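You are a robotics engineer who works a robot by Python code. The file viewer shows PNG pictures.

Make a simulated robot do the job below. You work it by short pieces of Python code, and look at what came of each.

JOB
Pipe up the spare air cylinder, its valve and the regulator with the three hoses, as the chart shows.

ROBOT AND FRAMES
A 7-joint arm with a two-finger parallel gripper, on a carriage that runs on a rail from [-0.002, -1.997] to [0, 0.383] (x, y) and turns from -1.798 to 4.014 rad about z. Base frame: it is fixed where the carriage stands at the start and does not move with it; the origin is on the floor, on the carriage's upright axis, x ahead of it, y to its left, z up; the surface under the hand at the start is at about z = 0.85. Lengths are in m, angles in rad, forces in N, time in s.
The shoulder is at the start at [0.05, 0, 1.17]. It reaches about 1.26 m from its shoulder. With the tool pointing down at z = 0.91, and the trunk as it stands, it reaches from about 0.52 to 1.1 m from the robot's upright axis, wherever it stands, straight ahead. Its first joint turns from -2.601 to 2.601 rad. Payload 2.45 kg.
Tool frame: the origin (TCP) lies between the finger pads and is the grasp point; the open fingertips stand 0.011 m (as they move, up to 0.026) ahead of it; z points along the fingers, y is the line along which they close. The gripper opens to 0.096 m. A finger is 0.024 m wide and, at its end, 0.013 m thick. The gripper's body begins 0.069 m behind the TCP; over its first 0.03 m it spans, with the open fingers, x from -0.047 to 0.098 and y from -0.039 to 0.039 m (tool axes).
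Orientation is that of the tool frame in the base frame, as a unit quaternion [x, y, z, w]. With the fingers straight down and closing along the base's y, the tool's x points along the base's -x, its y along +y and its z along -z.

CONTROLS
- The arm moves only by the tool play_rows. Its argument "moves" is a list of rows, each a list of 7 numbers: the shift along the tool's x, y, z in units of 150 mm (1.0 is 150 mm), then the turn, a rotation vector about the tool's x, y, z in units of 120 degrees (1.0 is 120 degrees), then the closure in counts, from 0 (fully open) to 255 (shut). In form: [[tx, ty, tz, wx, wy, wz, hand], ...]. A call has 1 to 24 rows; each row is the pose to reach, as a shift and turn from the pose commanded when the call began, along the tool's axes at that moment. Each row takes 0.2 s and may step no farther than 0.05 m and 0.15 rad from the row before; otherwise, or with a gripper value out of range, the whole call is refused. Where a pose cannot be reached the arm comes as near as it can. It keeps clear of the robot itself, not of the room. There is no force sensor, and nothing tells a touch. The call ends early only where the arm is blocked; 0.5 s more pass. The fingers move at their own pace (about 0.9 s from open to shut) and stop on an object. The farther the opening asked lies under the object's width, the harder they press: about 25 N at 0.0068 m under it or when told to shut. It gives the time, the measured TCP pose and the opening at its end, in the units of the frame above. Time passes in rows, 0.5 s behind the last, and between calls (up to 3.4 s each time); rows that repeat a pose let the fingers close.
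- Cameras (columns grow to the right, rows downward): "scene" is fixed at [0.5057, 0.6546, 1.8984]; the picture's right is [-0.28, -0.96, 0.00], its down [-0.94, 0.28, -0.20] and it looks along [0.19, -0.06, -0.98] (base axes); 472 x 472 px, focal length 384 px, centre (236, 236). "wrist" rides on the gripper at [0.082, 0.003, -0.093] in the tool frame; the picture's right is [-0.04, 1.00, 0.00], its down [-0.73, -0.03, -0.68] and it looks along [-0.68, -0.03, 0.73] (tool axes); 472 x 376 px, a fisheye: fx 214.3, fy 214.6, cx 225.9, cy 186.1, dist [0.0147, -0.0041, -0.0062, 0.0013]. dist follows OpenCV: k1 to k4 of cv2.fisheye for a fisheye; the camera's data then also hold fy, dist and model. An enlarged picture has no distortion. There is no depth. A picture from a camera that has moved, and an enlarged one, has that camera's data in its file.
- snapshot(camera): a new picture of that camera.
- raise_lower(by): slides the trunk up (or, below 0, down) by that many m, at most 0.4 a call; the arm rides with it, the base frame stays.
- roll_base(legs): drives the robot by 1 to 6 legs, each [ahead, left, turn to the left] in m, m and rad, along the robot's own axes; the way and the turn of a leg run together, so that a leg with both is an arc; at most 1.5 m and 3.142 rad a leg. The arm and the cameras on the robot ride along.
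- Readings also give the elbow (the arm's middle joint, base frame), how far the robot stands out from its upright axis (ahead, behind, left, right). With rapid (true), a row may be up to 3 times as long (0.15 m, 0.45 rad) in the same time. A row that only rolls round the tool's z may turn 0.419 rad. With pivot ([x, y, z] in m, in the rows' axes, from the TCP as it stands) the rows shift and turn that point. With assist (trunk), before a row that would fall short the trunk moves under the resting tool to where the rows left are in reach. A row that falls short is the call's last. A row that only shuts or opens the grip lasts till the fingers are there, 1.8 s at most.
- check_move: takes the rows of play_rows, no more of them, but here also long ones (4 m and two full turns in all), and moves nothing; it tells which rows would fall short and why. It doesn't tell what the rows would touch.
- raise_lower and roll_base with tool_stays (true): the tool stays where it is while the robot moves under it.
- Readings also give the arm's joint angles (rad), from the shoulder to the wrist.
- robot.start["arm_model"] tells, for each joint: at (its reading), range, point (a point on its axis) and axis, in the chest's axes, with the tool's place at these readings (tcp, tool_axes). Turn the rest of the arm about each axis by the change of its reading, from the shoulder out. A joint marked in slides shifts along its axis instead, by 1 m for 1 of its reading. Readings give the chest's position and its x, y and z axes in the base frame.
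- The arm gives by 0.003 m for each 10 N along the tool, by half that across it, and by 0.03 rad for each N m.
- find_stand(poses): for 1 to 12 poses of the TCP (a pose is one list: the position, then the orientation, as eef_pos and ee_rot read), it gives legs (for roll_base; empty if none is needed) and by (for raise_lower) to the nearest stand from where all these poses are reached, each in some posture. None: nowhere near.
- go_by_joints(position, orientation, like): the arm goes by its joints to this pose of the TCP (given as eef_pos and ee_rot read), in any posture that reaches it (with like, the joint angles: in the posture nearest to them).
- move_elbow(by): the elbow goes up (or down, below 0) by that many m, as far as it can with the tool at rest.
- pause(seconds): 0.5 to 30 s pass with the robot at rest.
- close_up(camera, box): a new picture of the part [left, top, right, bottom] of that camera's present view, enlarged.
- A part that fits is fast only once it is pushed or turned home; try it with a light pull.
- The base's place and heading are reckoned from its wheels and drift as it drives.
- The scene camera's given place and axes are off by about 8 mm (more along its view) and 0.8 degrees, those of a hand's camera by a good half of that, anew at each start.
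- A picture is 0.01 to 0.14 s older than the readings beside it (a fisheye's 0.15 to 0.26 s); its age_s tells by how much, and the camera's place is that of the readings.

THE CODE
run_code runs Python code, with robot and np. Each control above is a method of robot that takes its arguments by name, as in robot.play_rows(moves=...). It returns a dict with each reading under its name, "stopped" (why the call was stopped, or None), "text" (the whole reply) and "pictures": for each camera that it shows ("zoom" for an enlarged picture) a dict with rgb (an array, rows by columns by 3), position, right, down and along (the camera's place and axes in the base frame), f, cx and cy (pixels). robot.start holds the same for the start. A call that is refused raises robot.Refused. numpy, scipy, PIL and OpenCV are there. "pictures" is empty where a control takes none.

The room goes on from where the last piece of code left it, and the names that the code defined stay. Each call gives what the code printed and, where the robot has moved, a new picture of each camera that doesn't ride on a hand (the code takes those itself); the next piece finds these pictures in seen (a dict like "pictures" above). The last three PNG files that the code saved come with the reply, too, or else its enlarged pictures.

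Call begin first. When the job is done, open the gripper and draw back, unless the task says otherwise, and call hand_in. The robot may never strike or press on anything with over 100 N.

Request:
begin()

```text
The code runs in /workdir/runs/start0.
t: 0.0
eef_pos: [0.6359, 0.4056, 1.1216]
ee_rot: [0.0, 1.0, 0.0, 0.0]
grip_width: 0.0962
joint angles: [-0.606, 1.801, 0.141, 0.131, 0.0, -1.801, 0.606]
elbow: [0.556, 0.3521, 1.3136]
trunk travel left (down, up): [-0.675, 0.035]
robot x, y, heading: [-0.0047, 0.0026, -0.001]
stands out: [0.687, 0.219, 0.594, 2.207]
chest position: [-0.001, -0.0002, 1.1696]
chest axes: [[1.0, 0.0, 0.0], [0.0, 1.0, 0.0], [0.0, 0.0, 1.0]]
at 0 s; pictures: scene
```

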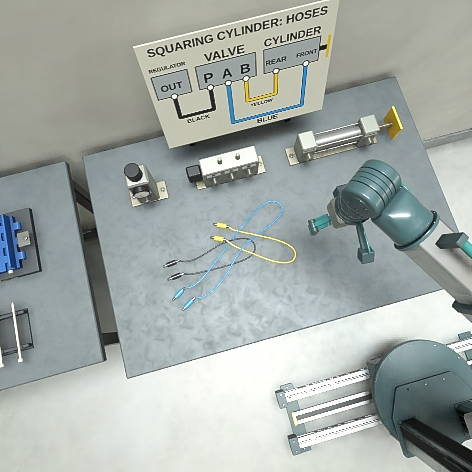

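```python
from PIL import Image
import json
print({k:v for k,v in robot.start.items() if k not in('pictures',)})
print({k:({kk:vv for kk,vv in v.items() if kk!='rgb'}) for k,v in robot.start['pictures'].items()})
def save(p,name,scale=1):
    im=Image.fromarray(np.asarray(p['rgb']).astype(np.uint8))
    if scale!=1: im=im.resize((int(im.width*scale),int(im.height*scale)),Image.LANCZOS)
    im.save(name)
r=robot.close_up(camera='scene',box=[130,0,340,150]); save(r['pictures']['zoom'],'a.png')
print(r['pictures']['zoom']['rgb'].shape)
r=robot.close_up(camera='scene',box=[150,185,310,325]); save(r['pictures']['zoom'],'b.png')
r=robot.snapshot(camera='wrist'); save(r['pictures']['wrist'],'c.png',2)
print({k:v for k,v in r['pictures']['wrist'].items() if k!='rgb'})
```

```text
{'stopped': None, 'text': 't: 0.0\neef_pos: [0.6359, 0.4056, 1.1216]\nee_rot: [0.0, 1.0, 0.0, 0.0]\ngrip_width: 0.0962\njoint angles: [-0.606, 1.801, 0.141, 0.131, 0.0, -1.801, 0.606]\nelbow: [0.556, 0.3521, 1.3136]\ntrunk travel left (down, up): [-0.675, 0.035]\nrobot x, y, heading: [-0.0047, 0.0026, -0.001]\nstands out: [0.687, 0.219, 0.594, 2.207]\nchest position: [-0.001, -0.0002, 1.1696]\nchest axes: [[1.0, 0.0, 0.0], [0.0, 1.0, 0.0], [0.0, 0.0, 1.0]]', 't': 0.0, 'eef_pos': [0.6359, 0.4056, 1.1216], 'ee_rot': [0.0, 1.0, 0.0, 0.0], 'grip_width': 0.0962, 'joint angles': [-0.606, 1.801, 0.141, 0.131, 0.0, -1.801, 0.606], 'elbow': [0.556, 0.3521, 1.3136], 'trunk travel left (down, up)': [-0.675, 0.035], 'robot x, y, heading': [-0.0047, 0.0026, -0.001], 'stands out': [0.687, 0.219, 0.594, 2.207], 'chest position': [-0.001, -0.0002, 1.1696], 'chest axes': [[1.0, 0.0, 0.0], [0.0, 1.0, 0.0], [0.0, 0.0, 1.0]], 'arm_model': {'at': [-0.60511, 1.80205, 0.1412, 0.13055, 0.0, -1.80205, 0.60511], 'range': [[-2.56563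, 2.56563], [0.66323, 2.40855], [0.0, 0.29671], [0.0, 0.29671], [-2.86234, 2.86234], [-2.00713, 2.00713], [-3.00197, 3.00197]], 'point': [[0.05, 0.0, -0.13], [0.05, 0.0, 0.0], [0.4352, 0.2664, 0.1102], [0.5558, 0.3498, 0.1447], [0.5558, 0.3498, 0.1447], [0.6358, 0.4052, 0.1677], [0.6358, 0.4052, 0.1027]], 'axis': [[0.0, 0.0, -1.0], [0.5688, -0.8225, 0.0], [0.8006, 0.5537, 0.2291], [0.8006, 0.5537, 0.2291], [0.8006, 0.5537, 0.2291], [0.5688, -0.8225, 0.0], [0.0, 0.0, -1.0]], 'slides': [False, False, True, True, False, False, False], 'tcp': [0.6358, 0.4052, -0.0489], 'tool_axes': [[-1.0, 0.0, 0.0], [0.0, 1.0, 0.0], [0.0, 0.0, -1.0]]}}
{'scene': {'position': array([0.5057, 0.6546, 1.8984]), 'right': array([-0.2823, -0.9593,  0.    ]), 'down': array([-0.9395,  0.2764, -0.2024]), 'along': array([ 0.1941, -0.0571, -0.9793]), 'f': 383.5, 'cx': 236.0, 'cy': 236.0, 'age_s': 0.064}, 'wrist': {'position': array([0.5524, 0.4081, 1.2146]), 'right': array([ 0.0415,  0.9991, -0.    ]), 'down': array([ 0.7334, -0.0304,  0.6792]), 'along': array([ 0.6785, -0.0282, -0.734 ]), 'f': 214.3, 'cx': 225.9, 'cy': 186.1, 'fy': 214.6, 'dist': array([ 0.0147, -0.0041, -0.0062,  0.0013]), 'model': 'fisheye', 'age_s': 0.222}}
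(472, 472, 3)
{'position': array([0.5524, 0.4081, 1.2146]), 'right': array([ 0.0415,  0.9991, -0.    ]), 'down': array([ 0.7334, -0.0304,  0.6792]), 'along': array([ 0.6785, -0.0282, -0.734 ]), 'f': 214.3, 'cx': 225.9, 'cy': 186.1, 'fy': 214.6, 'dist': array([ 0.0147, -0.0041, -0.0062,  0.0013]), 'model': 'fisheye', 'age_s': 0.222}
at 0 s; pictures: a.png, b.png, c.png
```

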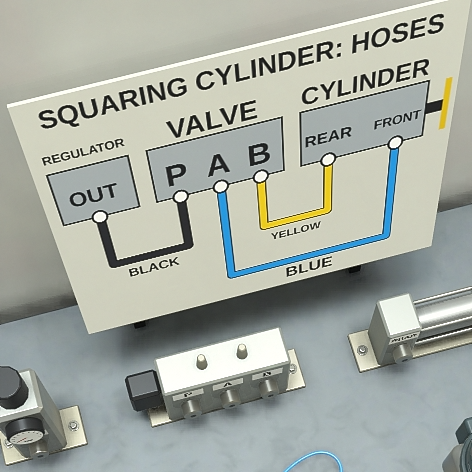

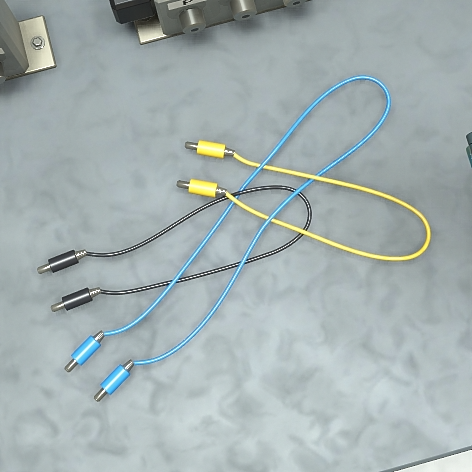

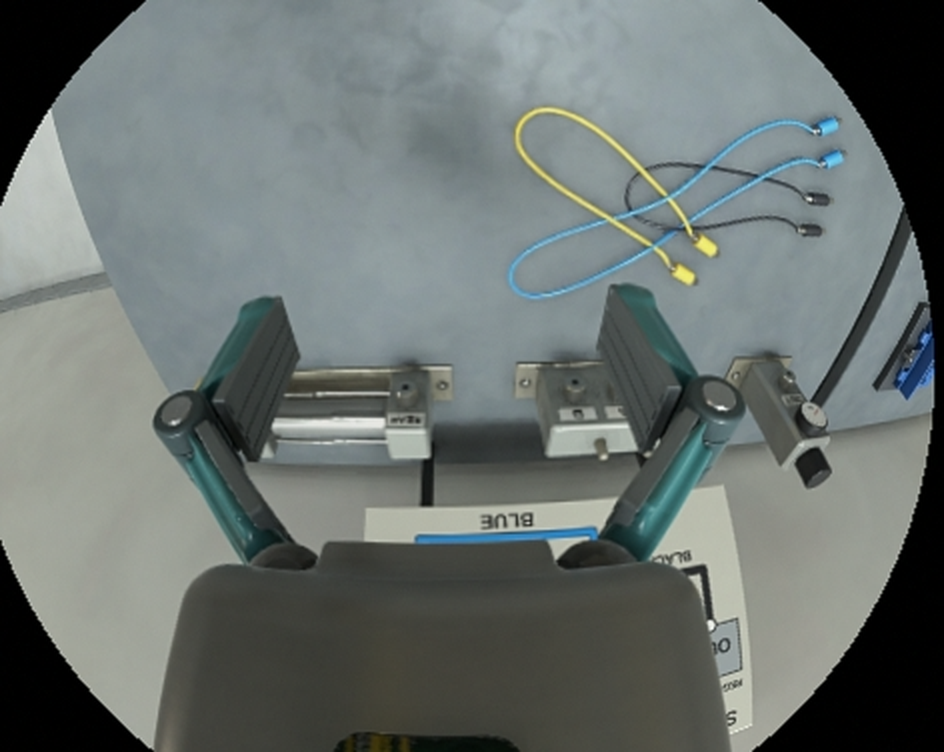

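```python
r=robot.close_up(camera='scene',box=[110,145,190,225]); save(r['pictures']['zoom'],'a.png',2)
r=robot.close_up(camera='scene',box=[185,125,270,210]); save(r['pictures']['zoom'],'b.png',2)
r=robot.close_up(camera='scene',box=[280,80,410,210]); save(r['pictures']['zoom'],'c.png',2)
print({k:v for k,v in r['pictures']['zoom'].items() if k!='rgb'})
```

```text
{'position': array([0.5057, 0.6546, 1.8984]), 'right': array([-0.2823, -0.9593,  0.    ]), 'down': array([-0.9395,  0.2764, -0.2024]), 'along': array([ 0.1941, -0.0571, -0.9793]), 'f': 1392.4, 'cx': -159.8, 'cy': 566.4, 'age_s': 0.064}
at 0 s; pictures: a.png, b.png, c.png
```

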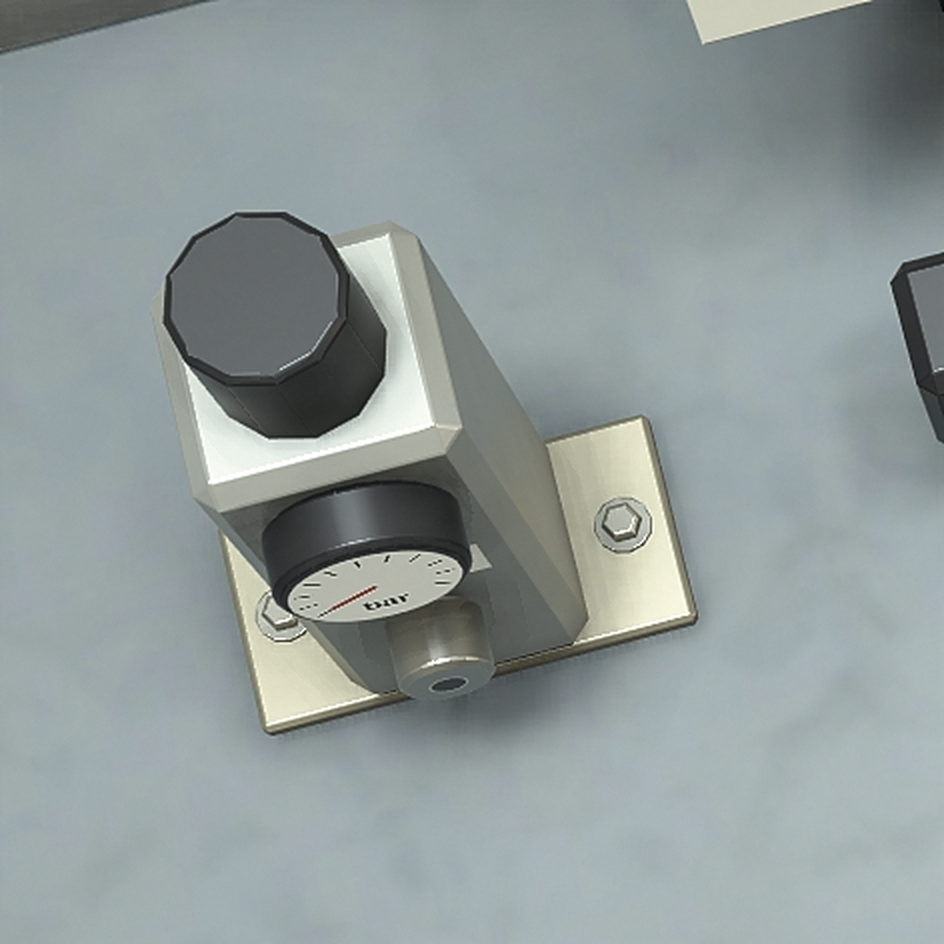

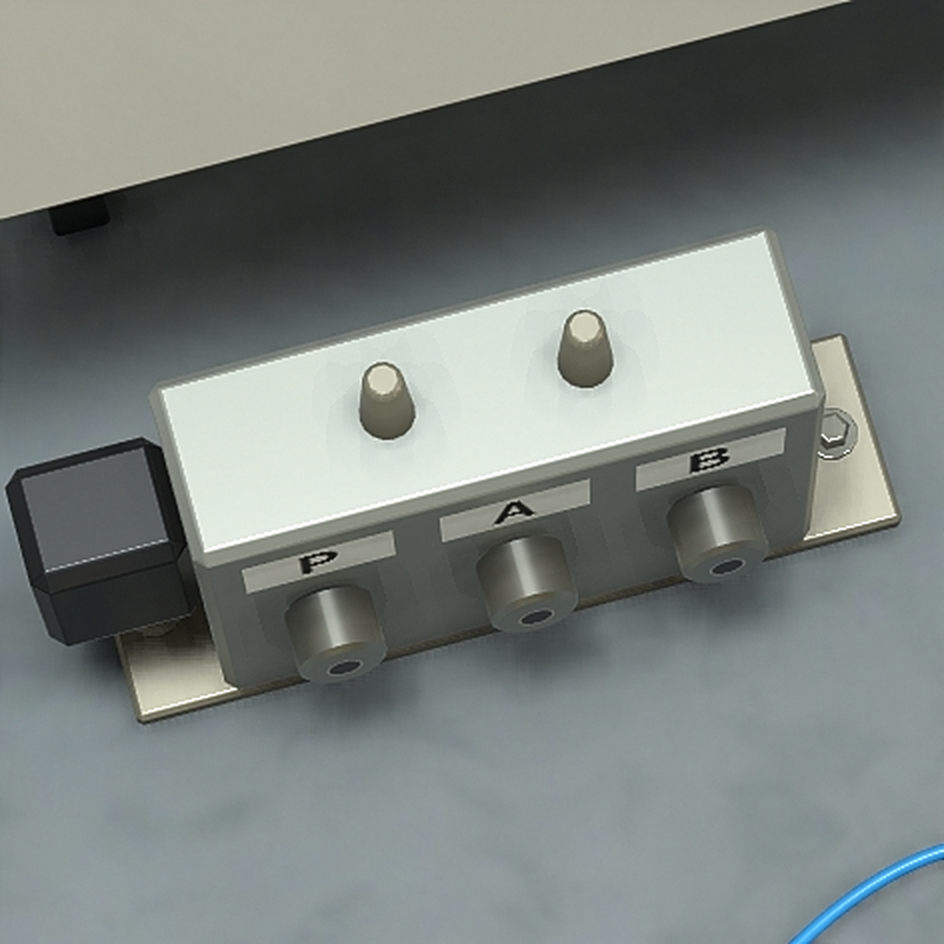

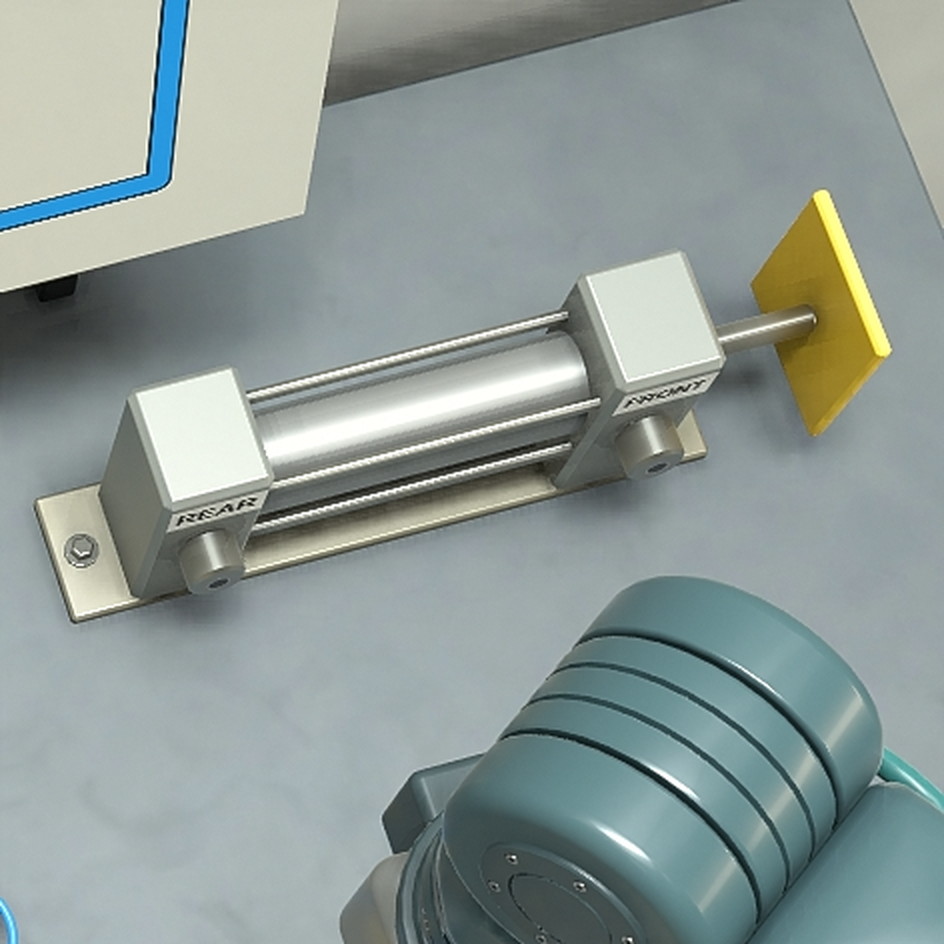

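```python
import cv2
from scipy.spatial.transform import Rotation as Rot
from scipy.optimize import least_squares
np.set_printoptions(precision=4,suppress=True,linewidth=150)
def ray(p,u,v):
    R=np.array([p['right'],p['down'],p['along']]).T
    if p.get('model')=='fisheye':
        K=np.array([[p['f'],0,p['cx']],[0,p['fy'],p['cy']],[0,0,1]])
        x=(u-p['cx'])/p['f']; y=(v-p['cy'])/p['fy']; td=np.hypot(x,y); th=td; k=p['dist']
        for _ in range(20): th=td/(1+k[0]*th**2+k[1]*th**4+k[2]*th**6+k[3]*th**8)
        d=np.array([x/max(td,1e-9)*np.sin(th),y/max(td,1e-9)*np.sin(th),np.cos(th)])
    else:
        d=np.array([(u-p['cx'])/p['f'],(v-p['cy'])/p.get('fy',p['f']),1])
    d=R@d
    return np.array(p['position']),d/np.linalg.norm(d)
def proj(p,X):
    R=np.array([p['right'],p['down'],p['along']])
    c=R@(np.array(X)-p['position'])
    if p.get('model')=='fisheye':
        r=np.hypot(c[0],c[1]); th=np.arctan2(r,c[2]); k=p['dist']
        td=th*(1+k[0]*th**2+k[1]*th**4+k[2]*th**6+k[3]*th**8)
        return np.array([p['cx']+p['f']*td*c[0]/r,p['cy']+p['fy']*td*c[1]/r])
    return np.array([p['cx']+p['f']*c[0]/c[2],p['cy']+p.get('fy',p['f'])*c[1]/c[2]])
def onz(p,u,v,z):
    o,d=ray(p,u,v); return o+d*(z-o[2])/d[2]
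def tri(rays):
    A=np.zeros((3,3));b=np.zeros(3)
    for o,d in rays:
        M=np.eye(3)-np.outer(d,d);A+=M;b+=M@o
    X=np.linalg.solve(A,b)
    return X,[float(np.linalg.norm(np.cross(X-o,d))) for o,d in rays]
S=robot.start['pictures']['scene']; W0=robot.start['pictures']['wrist']
for n,(u,v) in dict(y1=(219.5,225.5),y2=(219,238.5),k1=(171.5,263.5),k2=(176,276.5),b1=(179,294),b2=(188.5,304.5),yloop=(296,256),bloop=(275,201),kloop=(255,248)).items():
    print(n,onz(S,u,v,0.86))
def zs(box,u,v,sc=2):
    w=max(box[2]-box[0],box[3]-box[1]); cx=(box[0]+box[2])/2; cy=(box[1]+box[3])/2
    return cx+(u/sc-236)*w/472, cy+(v/sc-236)*w/472
pts=dict(OUT=zs([110,145,190,225],448,684),P=zs([185,125,270,210],345,667),A=zs([185,125,270,210],537,617),B=zs([185,125,270,210],727,567),REAR=zs([280,80,410,210],218,583),FRONT=zs([280,80,410,210],657,467))
for n,(u,v) in pts.items(): print(n,u,v,onz(S,u,v,0.89))
print(tri([ray(S,*pts['B']),ray(W0,575/2,384/2)]))
print(tri([ray(S,*pts['REAR']),ray(W0,404/2,386/2)]))
print(tri([ray(S,*pts['OUT']),ray(W0,789/2,377/2)]))
print(tri([ray(S,219,238.5),ray(W0,707/2,246/2)]))
for c in [(128,378),(82,156),(395,76),(462,283)]: print(onz(S,*c,0.85))
```

```text
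y1 [0.7531 0.6297 0.86  ]
y2 [0.718  0.6411 0.86  ]
k1 [0.6877 0.7842 0.86  ]
k2 [0.65   0.7814 0.86  ]
b1 [0.6023 0.7855 0.86  ]
b2 [0.5683 0.7682 0.86  ]
yloop [0.6116 0.4524 0.86  ]
bloop [0.7771 0.4602 0.86  ]
kloop [0.6645 0.5535 0.86  ]
OUT 147.96610169491527 202.96610169491527 [0.862  0.8006 0.89  ]
P 216.0646186440678 185.05826271186442 [0.8589 0.6081 0.89  ]
A 233.35275423728814 180.55614406779662 [0.858  0.5586 0.89  ]
B 250.46080508474577 176.0540254237288 [0.8572 0.5094 0.89  ]
REAR 310.021186440678 160.28601694915255 [0.8547 0.3359 0.89  ]
FRONT 370.47669491525426 144.3114406779661 [0.852  0.1568 0.89  ]
(array([0.8445, 0.5155, 0.9228]), [0.00182514937687992, 0.001825149376879965])
(array([0.8445, 0.347 , 0.9176]), [0.0022646315617667247, 0.002264631561766891])
(array([0.849 , 0.7967, 0.9222]), [0.0017393797567022726, 0.001739379756702113])
(array([0.7118, 0.6421, 0.8802]), [0.0021510927250421824, 0.002151092725042185])
[0.4318 0.9683 0.85  ]
[1.069  0.9572 0.85  ]
[ 1.0552 -0.0134  0.85  ]
[0.4144 0.0401 0.85  ]
at 0 s; pictures: none, as the robot has not moved
```

```python
r=robot.roll_base(legs=[[0,0.36,0]])
print(r['text'])
last=r
```

```text
t: 2.5
eef_pos: [0.6416, 0.7524, 1.1212]
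ee_rot: [0.007, 1.0, 0.0, 0.0]
grip_width: 0.0962
joint angles: [-0.606, 1.801, 0.141, 0.131, 0.0, -1.803, 0.606]
elbow: [0.5604, 0.6957, 1.3128]
trunk travel left (down, up): [-0.675, 0.035]
robot x, y, heading: [0.0027, 0.3565, -0.011]
stands out: [0.687, 0.219, 0.475, 2.565]
chest position: [0.0004, 0.3558, 1.1704]
chest axes: [[0.9999, -0.0134, 0.0001], [0.0134, 0.9999, -0.0002], [-0.0001, 0.0002, 1.0]]
at 3 s; pictures: scene
```

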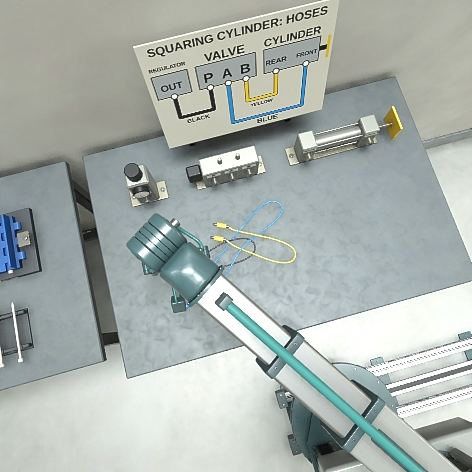

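```python
import pickle
R0=Rot.from_quat([0,1,0,0])
def ori(yaw=0,tilt=0,roll=0):
    # yaw about base z (deg); tilt>0: fingers point forward (+x), body leans back
    return Rot.from_euler('z',yaw,degrees=True)*Rot.from_euler('x',roll,degrees=True)*Rot.from_euler('y',-tilt,degrees=True)*R0
class St: pass
st=St(); st.p=np.array(last['eef_pos']); st.R=Rot.from_quat(last['ee_rot']); st.g=0; st.last=last
def meas(r=None):
    r=r or st.last
    return np.array(r['eef_pos']),Rot.from_quat(r['ee_rot'])
def rows_for(way,step=0.03,astep=0.12):
    rows=[];p,R,g=st.p,st.R,st.g
    for (p1,R1,g1) in way:
        p1=np.array(p1,float); rv=(R.inv()*R1).as_rotvec()
        n=max(1,int(np.ceil(max(np.linalg.norm(p1-p)/step,np.linalg.norm(rv)/astep)-1e-9)))
        for i in range(1,n+1):
            rows.append((p+(p1-p)*i/n,R*Rot.from_rotvec(rv*i/n),g1))
        p,R,g=p1,R1,g1
    return rows
def enc(rows):
    return [list(map(float,st.R.inv().apply(p-st.p)/0.15))+list(map(float,(st.R.inv()*R).as_rotvec()/np.radians(120)))+[float(g)] for p,R,g in rows]
def play(rows,quiet=False):
    for i in range(0,len(rows),24):
        ch=rows[i:i+24]
        r=robot.play_rows(moves=enc(ch)); st.last=r
        st.p,st.R,st.g=ch[-1]
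        if r['stopped']:
            print('STOPPED',r['stopped'],r['text']); st.p,st.R=meas(); raise RuntimeError('stopped')
    if not quiet: rep()
    return r
def rep():
    p,R=meas()
    print('t',st.last['t'],'pos',p,'err mm',(p-st.p)*1000,'rot err deg',np.degrees((R*st.R.inv()).as_rotvec()).round(2),'w',st.last['grip_width'],'q',st.last['joint angles'])
def go(p=None,R=None,g=None,step=0.03,astep=0.12,hold=0,quiet=False):
    p=st.p if p is None else p; R=st.R if R is None else R; g=st.g if g is None else g
    rows=rows_for([(p,R,g)],step,astep); rows+= [rows[-1]]*hold
    return play(rows,quiet)
def rel(d,**k): return go(st.p+np.array(d),**k)
def chk(p,R):
    return robot.check_move(moves=enc([(np.array(p,float),R,st.g)]))['text']
def snap(cam='wrist'):
    r=robot.snapshot(camera=cam); p=r['pictures'][cam]; p['tcp']=meas(); return p
def zoom(box,cam='wrist'):
    r=robot.close_up(camera=cam,box=[float(b) for b in box]); p=r['pictures']['zoom']; p['tcp']=meas(); return p
print(ori(0,15).as_matrix())
go([0.70,0.62,1.08],ori(0,0),hold=2)
w=snap(); save(w,'a.png',2)
print(st.last['pictures'].keys())
```

```text
[[-0.9659  0.      0.2588]
 [ 0.      1.      0.    ]
 [-0.2588  0.     -0.9659]]
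t 4.2 pos [0.7011 0.6219 1.0825] err mm [1.1 1.9 2.5] rot err deg [ 0.23  0.11 -0.34] w 0.0962 q [-0.4, 1.751, 0.133, 0.122, 0.003, -1.751, 0.391]
dict_keys([])
at 4 s; pictures: scene, a.png
```

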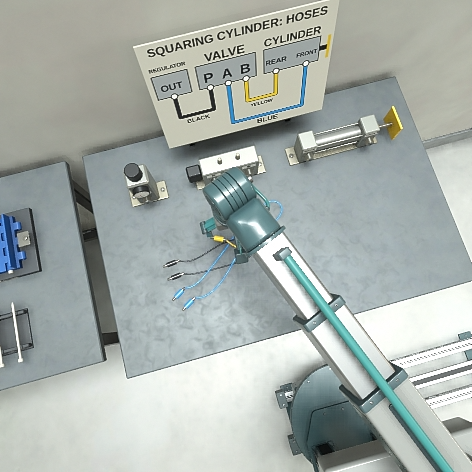

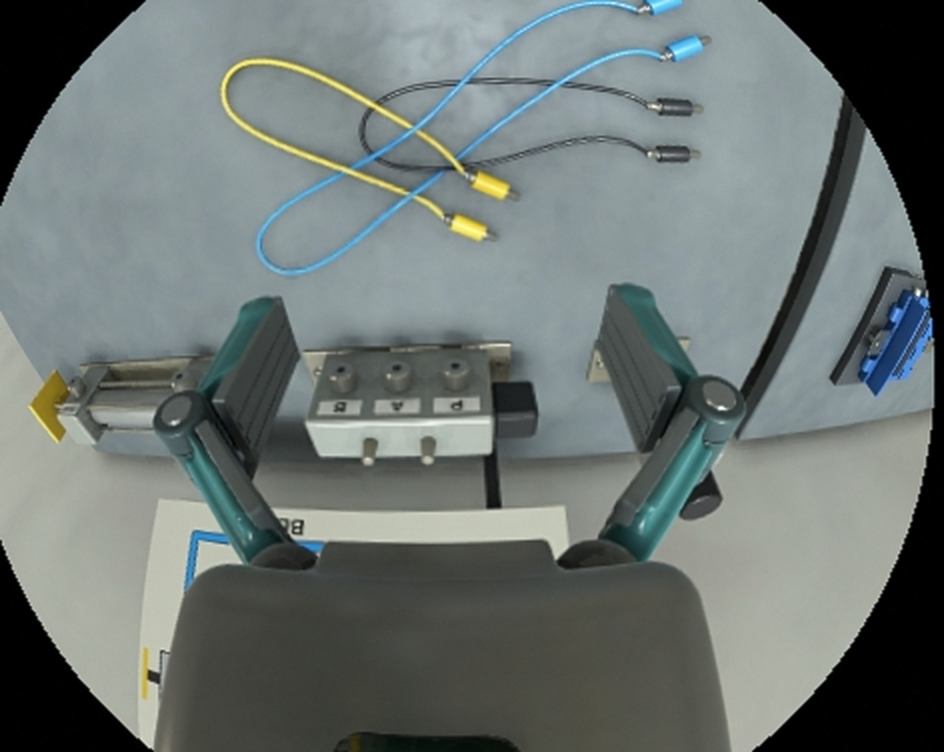

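```python
def zoomat(X,half=40,cam='wrist',ref=None):
    ref=ref or snap(cam); u,v=proj(ref,X)
    H,Wd=ref['rgb'].shape[:2]
    u=min(max(u,half),Wd-half); v=min(max(v,half),H-half)
    return zoom([u-half,v-half,u+half,v+half],cam)
go([0.78,0.565,1.0],ori(0,0),hold=2)
w=snap(); save(w,'a.png',2)
z=zoomat([0.845,0.565,0.915],40,ref=w); save(z,'b.png',2)
print({k:v for k,v in z.items() if k!='rgb'},z['rgb'].shape)
print({k:v for k,v in w.items() if k!='rgb'})
```

```text
t 5.7 pos [0.7783 0.5655 0.9984] err mm [-1.7  0.5 -1.6] rot err deg [ 0.11  0.11 -0.23] w 0.0962 q [-0.291, 1.63, 0.154, 0.145, 0.002, -1.632, 0.283]
{'position': array([0.6955, 0.5683, 1.0908]), 'right': array([0.0444, 0.999 , 0.0012]), 'down': array([ 0.7347, -0.0334,  0.6776]), 'along': array([ 0.6769, -0.0292, -0.7355]), 'f': 1230.1, 'cx': 218.4, 'cy': 286.6, 'age_s': 0.228, 'tcp': (array([0.7783, 0.5655, 0.9984]), Rotation.from_matrix(array([[-1.   ,  0.004, -0.002],
                            [ 0.004,  1.   ,  0.002],
                            [ 0.002,  0.002, -1.   ]])))} (472, 472, 3)
{'position': array([0.6955, 0.5683, 1.0908]), 'right': array([0.0444, 0.999 , 0.0012]), 'down': array([ 0.7347, -0.0334,  0.6776]), 'along': array([ 0.6769, -0.0292, -0.7355]), 'f': 214.3, 'cx': 225.9, 'cy': 186.1, 'fy': 214.6, 'dist': array([ 0.0147, -0.0041, -0.0062,  0.0013]), 'model': 'fisheye', 'age_s': 0.228, 'tcp': (array([0.7783, 0.5655, 0.9984]), Rotation.from_matrix(array([[-1.   ,  0.004, -0.002],
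                            [ 0.004,  1.   ,  0.002],
                            [ 0.002,  0.002, -1.   ]])))}
at 6 s; pictures: scene, a.png, b.png
```

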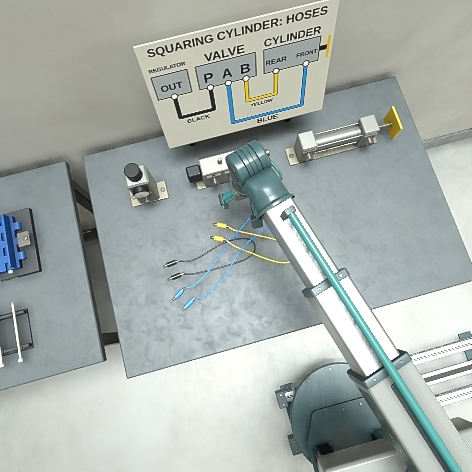

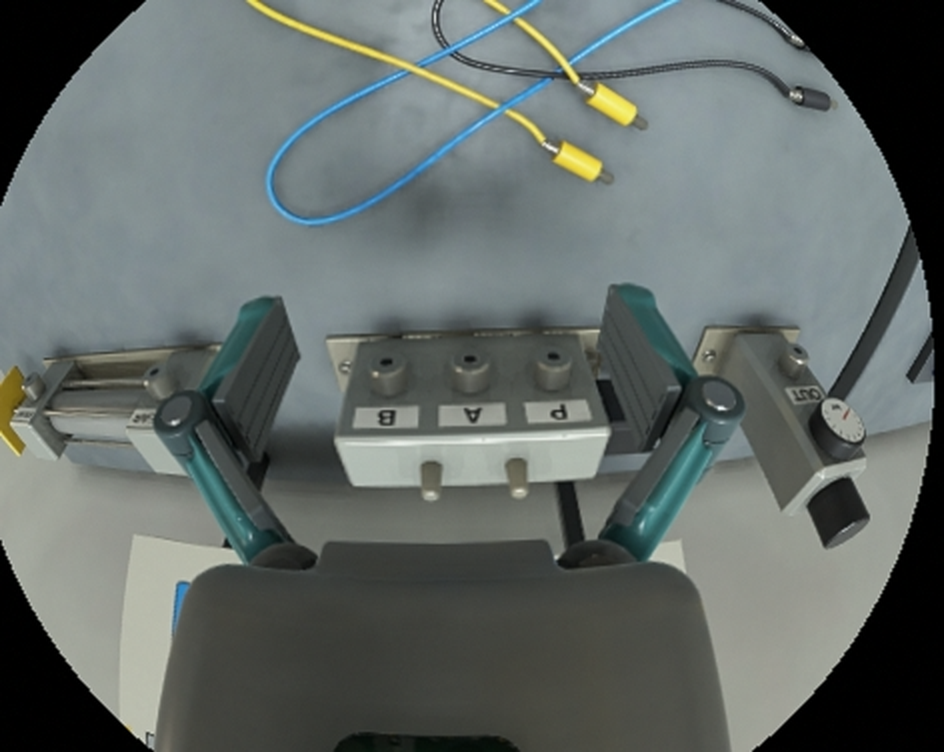

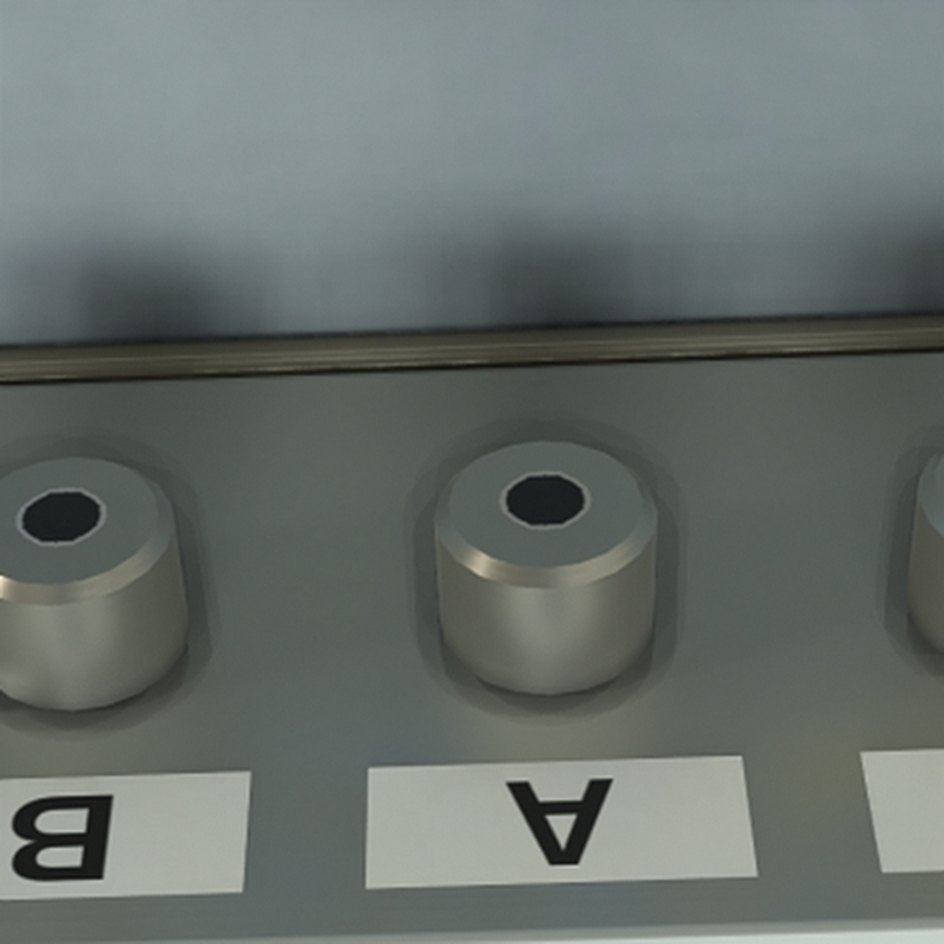

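```python
from scipy import ndimage as ndi
def find_hole(z,guess,rad=70):
    g=cv2.cvtColor(np.asarray(z['rgb']).astype(np.uint8),cv2.COLOR_RGB2GRAY).astype(float)
    gs=cv2.GaussianBlur(g,(0,0),1.0)
    best=None
    for thr in (45,55,65,75):
        lab,n=ndi.label(gs<thr)
        for i,sl in enumerate(ndi.find_objects(lab)):
            m=(lab==i+1); a=m.sum()
            if a<60 or a>6000: continue
            ys,xs=np.nonzero(m); c=np.array([xs.mean(),ys.mean()])
            if np.linalg.norm(c-guess)>rad: continue
            C=np.cov(np.vstack([xs,ys])); ev=np.sqrt(np.linalg.eigvalsh(C))*2
            fill=a/(np.pi*ev[0]*ev[1])
            if fill<0.975 or ev[0]/ev[1]<0.25: continue
            ring=ndi.binary_dilation(m,iterations=5)&~ndi.binary_dilation(m,iterations=2)
            con=np.median(g[ring])-np.median(g[m])
            if con<30: continue
            sc=con
            if best is None or sc>best[0]: best=(sc,m,np.median(g[ring]),np.median(g[m]))
    if best is None: return None
    _,m,hi,lo=best
    reg=ndi.binary_dilation(m,iterations=3)
    wgt=np.clip((hi-0.15*(hi-lo)-g)/(0.7*(hi-lo)),0,1)*reg
    ys,xs=np.mgrid[:g.shape[0],:g.shape[1]]
    c=np.array([(wgt*xs).sum(),(wgt*ys).sum()])/wgt.sum()
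    dx=xs-c[0];dy=ys-c[1]
    C=np.array([[(wgt*dx*dx).sum(),(wgt*dx*dy).sum()],[(wgt*dx*dy).sum(),(wgt*dy*dy).sum()]])/wgt.sum()
    return c+0.5,np.sqrt(np.linalg.eigvalsh(C))*2
print(find_hole(z,np.array([270,250])))
H0=dict(P=[0.849,0.615,0.912],A=[0.849,0.567,0.912],B=[0.849,0.519,0.912],REAR=[0.849,0.349,0.912],FRONT=[0.849,0.175,0.912],OUT=[0.849,0.802,0.912])
views=[]
def collect(names,half=33):
    w=snap(); V=dict(cmd=(st.p.copy(),st.R),meas=meas(),q=st.last['joint angles'],w=w,obs={},z={})
    for n in names:
        u,v=proj(w,H0[n])
        if not(60<u<400 and 35<v<260): continue
        z=zoomat(H0[n],half,ref=w); V['z'][n]=z
        h=find_hole(z,proj(z,H0[n]))
        if h is not None: V['obs'][n]=h
    views.append(V); print({n:(o[0].round(1),o[1].round(1)) for n,o in V['obs'].items()})
    return V
collect(['P','A','B'])
go([0.78,0.565,0.94],ori(0,0),hold=2); collect(['P','A','B'])
go([0.70,0.565,0.94],ori(0,15),hold=2); collect(['P','A','B'])
for n in 'PAB':
    print(n,tri([ray(V['z'][n],*V['obs'][n][0]) for V in views if n in V['obs']]))
save(views[-1]['w'],'a.png',2)
```

```text
(array([272.6448, 250.19  ]), array([12.5046, 19.5743]))
{'P': (array([245.6, 248.1]), array([14.3, 23.4])), 'A': (array([266.7, 246.1]), array([15.3, 24. ])), 'B': (array([284.4, 245.3]), array([14.6, 23.3]))}
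t 6.6 pos [0.7795 0.5671 0.9384] err mm [-0.5  2.1 -1.6] rot err deg [ 0.    0.11 -0.34] w 0.0962 q [-0.293, 1.553, 0.154, 0.145, 0.0, -1.553, 0.284]
{'P': (array([256. , 186.8]), array([19.3, 27.7])), 'A': (array([290.5, 188.4]), array([21.6, 28.4]))}
t 7.8 pos [0.702  0.5654 0.9398] err mm [ 2.   0.4 -0.2] rot err deg [0.   0.18 0.  ] w 0.0962 q [-0.351, 1.539, 0.091, 0.08, -0.089, -1.295, 0.351]
{'P': (array([265.8, 203.4]), array([18.5, 21.3])), 'A': (array([279.1, 207.2]), array([19.6, 21.2])), 'B': (array([291.6, 203.5]), array([18.8, 21. ]))}
P (array([0.8544, 0.6227, 0.905 ]), [0.003061247580265561, 0.002891780990346806, 0.0025682928316976793])
A (array([0.854 , 0.5741, 0.9053]), [0.0028772921906216518, 0.0030306369067322394, 0.0017533655438779357])
B (array([0.8566, 0.5247, 0.9055]), [0.001060463548073205, 0.0010604635480731869])
at 8 s; pictures: scene, a.png
```

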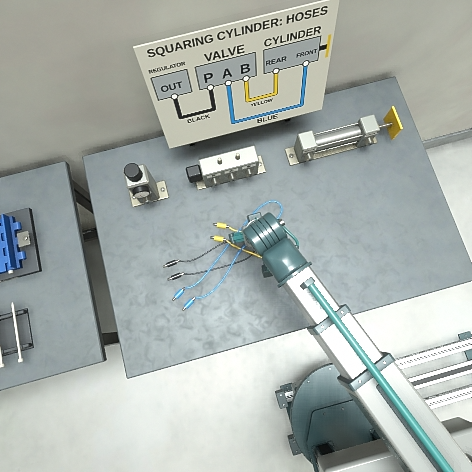

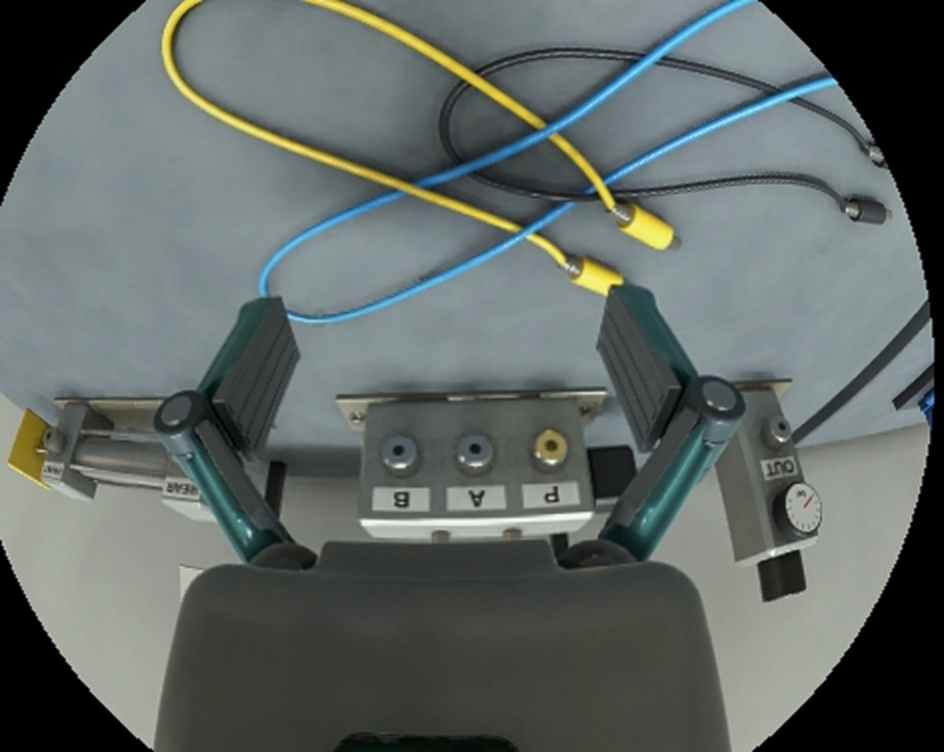

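```python
H0=dict(P=[0.854,0.622,0.905],A=[0.854,0.574,0.905],B=[0.854,0.525,0.905],REAR=[0.854,0.352,0.905],FRONT=[0.854,0.178,0.905],OUT=[0.854,0.807,0.905])
ALL=list(H0)
for p,o in [([0.76,0.63,0.96],(-25,10)),([0.76,0.70,0.98],(0,20)),([0.76,0.80,0.95],(0,15)),([0.74,0.76,1.02],(25,0)),([0.76,0.52,0.96],(25,10)),([0.78,0.50,1.03],(0,25)),([0.76,0.44,0.98],(0,15)),([0.78,0.35,0.94],(0,0)),([0.76,0.27,1.0],(0,20)),([0.78,0.18,0.94],(0,0)),([0.72,0.22,0.95],(-20,10)),([0.72,0.30,0.95],(20,10))]:
    go(p,ori(*o),hold=2); collect(ALL)
```

```text
t 9.1 pos [0.761  0.6315 0.959 ] err mm [ 1.   1.5 -1. ] rot err deg [-0.03 -0.11 -0.17] w 0.0962 q [-0.421, 1.576, 0.143, 0.134, -0.134, -1.461, 0.855]
{'P': (array([279.7, 227.1]), array([20.4, 26.1])), 'A': (array([275.8, 225.2]), array([18. , 24.1])), 'B': (array([278. , 219.4]), array([14.6, 21.8]))}
t 10.4 pos [0.7595 0.7023 0.9804] err mm [-0.5  2.3  0.4] rot err deg [ 0.11 -0.04  0.02] w 0.0962 q [-0.511, 1.59, 0.136, 0.126, -0.169, -1.283, 0.518]
{'P': (array([314.7, 258.7]), array([17.2, 21.9])), 'B': (array([317.4, 262.1]), array([11.1, 16.6]))}
t 11.7 pos [0.7582 0.8012 0.9514] err mm [-1.8  1.2  1.4] rot err deg [-0.01  0.18  0.11] w 0.0962 q [-0.613, 1.559, 0.169, 0.161, -0.15, -1.346, 0.614]
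{'A': (array([313.6, 219.3]), array([ 8.6, 14.9]))}
t 13.4 pos [0.7387 0.7625 1.0195] err mm [-1.3  2.5 -0.5] rot err deg [ 0.02 -0.11 -0.18] w 0.0962 q [-0.546, 1.653, 0.175, 0.166, 0.0, -1.651, 0.098]
{'P': (array([275.7, 276.2]), array([ 9.5, 18.4])), 'A': (array([282.8, 277. ]), array([ 7.2, 16.3])), 'OUT': (array([271.9, 268.1]), array([13.1, 20.2]))}
t 15.7 pos [0.7598 0.5207 0.9576] err mm [-0.2  0.7 -2.4] rot err deg [ 0.14 -0.08  0.18] w 0.0962 q [-0.229, 1.574, 0.12, 0.112, 0.038, -1.401, -0.227]
{'P': (array([185.5, 229.6]), array([15. , 21.9])), 'A': (array([186.6, 234.4]), array([18.3, 24.2])), 'B': (array([195.9, 237.3]), array([20.5, 25.9]))}
t 17.2 pos [0.7803 0.5012 1.0286] err mm [ 0.3  1.2 -1.4] rot err deg [-0.11 -0.07 -0.02] w 0.0962 q [-0.237, 1.655, 0.103, 0.094, -0.099, -1.23, 0.236]
{'P': (array([189.1, 287.5]), array([12.5, 17.6])), 'A': (array([198.6, 283.5]), array([14.9, 20. ])), 'B': (array([215.3, 276.5]), array([16.3, 21.2])), 'REAR': (array([272.8, 271. ]), array([11.2, 16.2]))}
t 18.4 pos [0.7598 0.4398 0.9788] err mm [-0.2 -0.2 -1.2] rot err deg [0.23 0.18 0.03] w 0.0962 q [-0.14, 1.599, 0.103, 0.096, -0.031, -1.342, 0.129]
{'P': (array([183.4, 251.5]), array([10.2, 16.8])), 'REAR': (array([246.9, 245. ]), array([16.3, 22.3]))}
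t 19.9 pos [0.7818 0.3517 0.9392] err mm [ 1.8  1.7 -0.8] rot err deg [-0.23  0.    0.11] w 0.0962 q [-0.007, 1.552, 0.14, 0.133, -0.003, -1.552, -0.007]
{'B': (array([172.6, 227.8]), array([ 9.5, 20. ])), 'REAR': (array([216.5, 243.1]), array([22.9, 29.6])), 'FRONT': (array([254.1, 223.8]), array([ 9.4, 20.3]))}
t 21.6 pos [0.7594 0.2715 1.0017] err mm [-0.6  1.5  1.7] rot err deg [0.   0.08 0.  ] w 0.0962 q [0.12, 1.623, 0.094, 0.087, 0.049, -1.276, -0.141]
{'B': (array([161.2, 267.3]), array([ 6.8, 11.9])), 'REAR': (array([193.1, 259.2]), array([15.9, 21. ])), 'FRONT': (array([225., 257.]), array([15.2, 20.5]))}
t 22.8 pos [0.7796 0.1795 0.9398] err mm [-0.4 -0.5 -0.2] rot err deg [ 0.34 -0.    0.11] w 0.0962 q [0.227, 1.553, 0.148, 0.141, 0.005, -1.553, -0.241]
{}
t 24.3 pos [0.7221 0.2201 0.9463] err mm [ 2.1  0.1 -3.7] rot err deg [0.16 0.18 0.01] w 0.0962 q [0.178, 1.557, 0.098, 0.091, -0.026, -1.386, 0.162]
{'REAR': (array([188.2, 237.8]), array([13.3, 20.8])), 'FRONT': (array([209.6, 237. ]), array([18.5, 22. ]))}
t 25.9 pos [0.7203 0.3011 0.9496] err mm [ 0.3  1.1 -0.4] rot err deg [ 0.12 -0.11  0.01] w 0.0962 q [0.094, 1.56, 0.093, 0.086, 0.08, -1.401, -0.464]
{'P': (array([205.3, 207.8]), array([ 5.5, 11.5])), 'REAR': (array([231.9, 229.2]), array([18.2, 21.8]))}
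at 26 s; pictures: scene, 095_zoom.png, 096_zoom.png, 097_zoom.png
```

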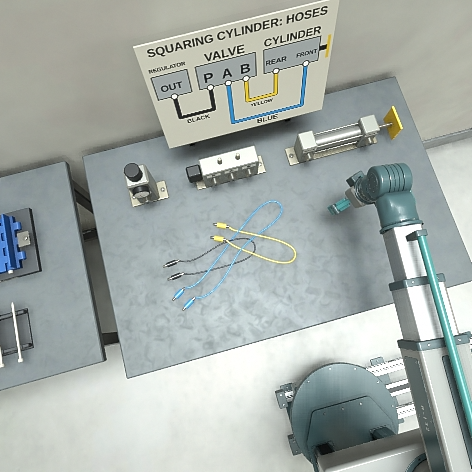

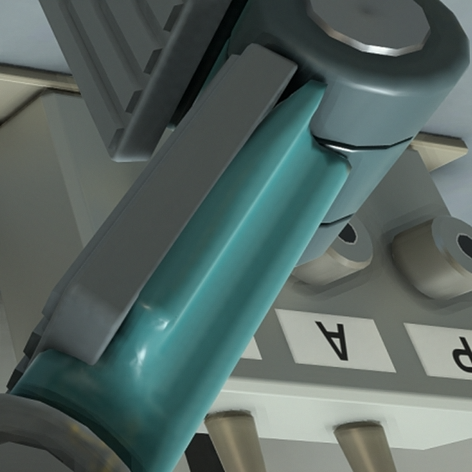

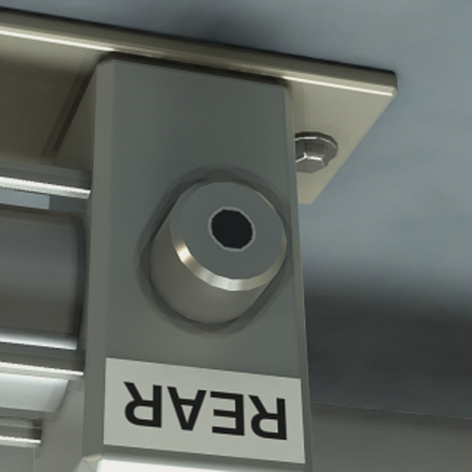

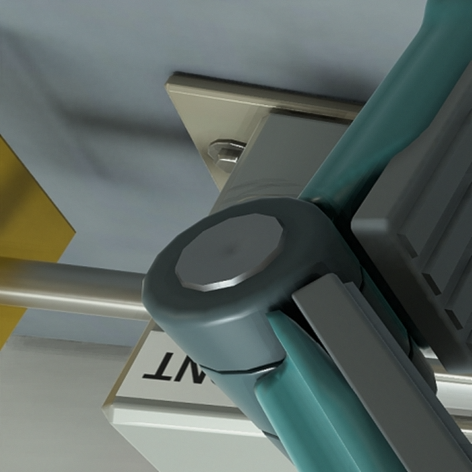

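```python
def cam_in_tool(V):
    p,R=V['meas']; w=V['w']
    return R.inv().apply(w['position']-p), R.inv()*Rot.from_matrix(np.array([w['right'],w['down'],w['along']]).T)
cts=[cam_in_tool(V) for V in views]
print(np.array([c[0] for c in cts]).std(0))
CT=np.array([c[0] for c in cts]).mean(0); CR=Rot.concatenate([c[1] for c in cts]).mean()
print(CT,CR.as_matrix(), np.degrees([(CR.inv()*c[1]).magnitude() for c in cts]))
def zc(z,uv): return np.array([(uv[0]-z['cx'])/z['f'],(uv[1]-z['cy'])/z['f'],1.0])
def ba(src,perview=None,show=True):
    nv=len(views)
    def unpack(x):
        ct=CT+x[:3]; cr=CR*Rot.from_rotvec(x[3:6]); P={n:x[6+3*i:9+3*i] for i,n in enumerate(ALL)}
        return ct,cr,P
    def res(x,detail=False):
        ct,cr,P=unpack(x); out=[];det=[]
        for k,V in enumerate(views):
            p,R=V[src]
            if perview:
                d=x[24+6*k:30+6*k]; p=p+d[:3]; R=Rot.from_rotvec(d[3:])*R
                out+=list(d[:3]/perview[0])+list(d[3:]/perview[1])
            o=p+R.apply(ct); Rc=R*cr
            for n,ob in V['obs'].items():
                d=zc(V['z'][n],ob[0]); d/=np.linalg.norm(d)
                c=Rc.inv().apply(P[n]-o); e=(c/np.linalg.norm(c)-d)
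                out+=list(e/(0.0005 if perview else 0.004)); det.append((k,n,(Rc.apply(e)*np.linalg.norm(c)*1000).round(1)))
        out+=list(x[:3]/0.005)+list(x[3:6]/0.01)
        return det if detail else np.array(out)
    x0=np.concatenate([np.zeros(6)]+[H0[n] for n in ALL]+([np.zeros(6*nv)] if perview else []))
    s=least_squares(res,x0,loss='soft_l1',x_scale=0.001)
    ct,cr,P=unpack(s.x)
    print(src,'cost',s.cost,'dct',s.x[:3]*1000,'dcr',np.degrees(s.x[3:6]))
    for n in P: print(n,P[n])
    if show:
        for d in res(s.x,True): print(d)
    if perview: print((s.x[24:].reshape(-1,6)*[1000,1000,1000,57.3,57.3,57.3]).round(2))
    return ct,cr,P
a=ba('cmd'); b=ba('meas',show=False)
```

```text
[0.0009 0.0009 0.0009]
[ 0.0828  0.0032 -0.0929] [[-0.0398 -0.7331 -0.679 ]
 [ 0.9992 -0.0289 -0.0273]
 [ 0.0004 -0.6795  0.7337]] [0.0521 0.04   0.1178 0.1247 0.1776 0.133  0.1227 0.1931 0.2147 0.1004 0.1236 0.1333 0.0271 0.1595 0.1122]
cmd cost 63.58396150846835 dct [-10.0284   3.8823 -12.3631] dcr [-0.1845 -0.7022  0.4767]
P [0.8692 0.6241 0.9176]
A [0.8694 0.5736 0.9167]
B [0.8704 0.5237 0.9168]
REAR [0.8637 0.3492 0.9194]
FRONT [0.8608 0.1708 0.9207]
OUT [0.88   0.8222 0.9095]
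(0, 'P', array([-2.1,  1.9, -1.3]))
(0, 'A', array([-2. ,  0.3, -1.8]))
(0, 'B', array([-1.3, -0.3, -1.1]))
(1, 'P', array([ 2.6, -0.3,  3.1]))
(1, 'A', array([ 2.3, -2.2,  2.8]))
(2, 'P', array([ 0.5, -1.7,  0.4]))
(2, 'A', array([ 0. , -1.2, -0. ]))
(2, 'B', array([0.3, 0.4, 0.6]))
(3, 'P', array([0.6, 0.5, 0.7]))
(3, 'A', array([1.1, 1.1, 0.7]))
(3, 'B', array([2.7, 2.3, 1.1]))
(4, 'P', array([-1.8, -4.6, -0.1]))
(4, 'B', array([-2.3, -2.3, -0.6]))
(5, 'A', array([3. , 0. , 5.1]))
(6, 'P', array([-0.4,  1.2, -1.1]))
(6, 'A', array([-0.2,  1.7, -1.5]))
(6, 'OUT', array([-0., -0., -0.]))
(7, 'P', array([-1.1,  2. ,  0.4]))
(7, 'A', array([-0.7,  1.4, -0. ]))
(7, 'B', array([0.2, 1.7, 0.7]))
(8, 'P', array([-2.2, -0. , -2.6]))
(8, 'A', array([-1.7, -0.7, -2.2]))
(8, 'B', array([-0.6, -0.1, -0.7]))
(8, 'REAR', array([ 1.2,  1.7, -0.2]))
(9, 'P', array([ 0.8, -1. , -0.1]))
(9, 'REAR', array([-0.1, -1.6,  0.9]))
(10, 'B', array([ 0.5, -0.6, -0.1]))
(10, 'REAR', array([-0.3, -0.1, -0.4]))
(10, 'FRONT', array([-0.2, -0.4,  0.3]))
(11, 'B', array([ 0.6, -0.7, -0.3]))
(11, 'REAR', array([0. , 0.8, 0.4]))
(11, 'FRONT', array([1.3, 0.7, 1.2]))
(13, 'REAR', array([-1.3,  1. , -1.7]))
(13, 'FRONT', array([-1. , -0.1, -1.8]))
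(14, 'P', array([ 6.7, -4.9, -1.1]))
(14, 'REAR', array([ 1.9, -5.5,  0.1]))
meas cost 63.4108280757539 dct [ -9.1335   1.3799 -12.8732] dcr [-0.1843 -0.3797  0.4109]
P [0.8687 0.6243 0.9168]
A [0.8686 0.5732 0.9159]
B [0.8683 0.5234 0.9172]
REAR [0.8632 0.3495 0.9194]
FRONT [0.8648 0.1687 0.9175]
OUT [0.8968 0.831  0.8911]
at 26 s; pictures: none, as the robot has not moved
```

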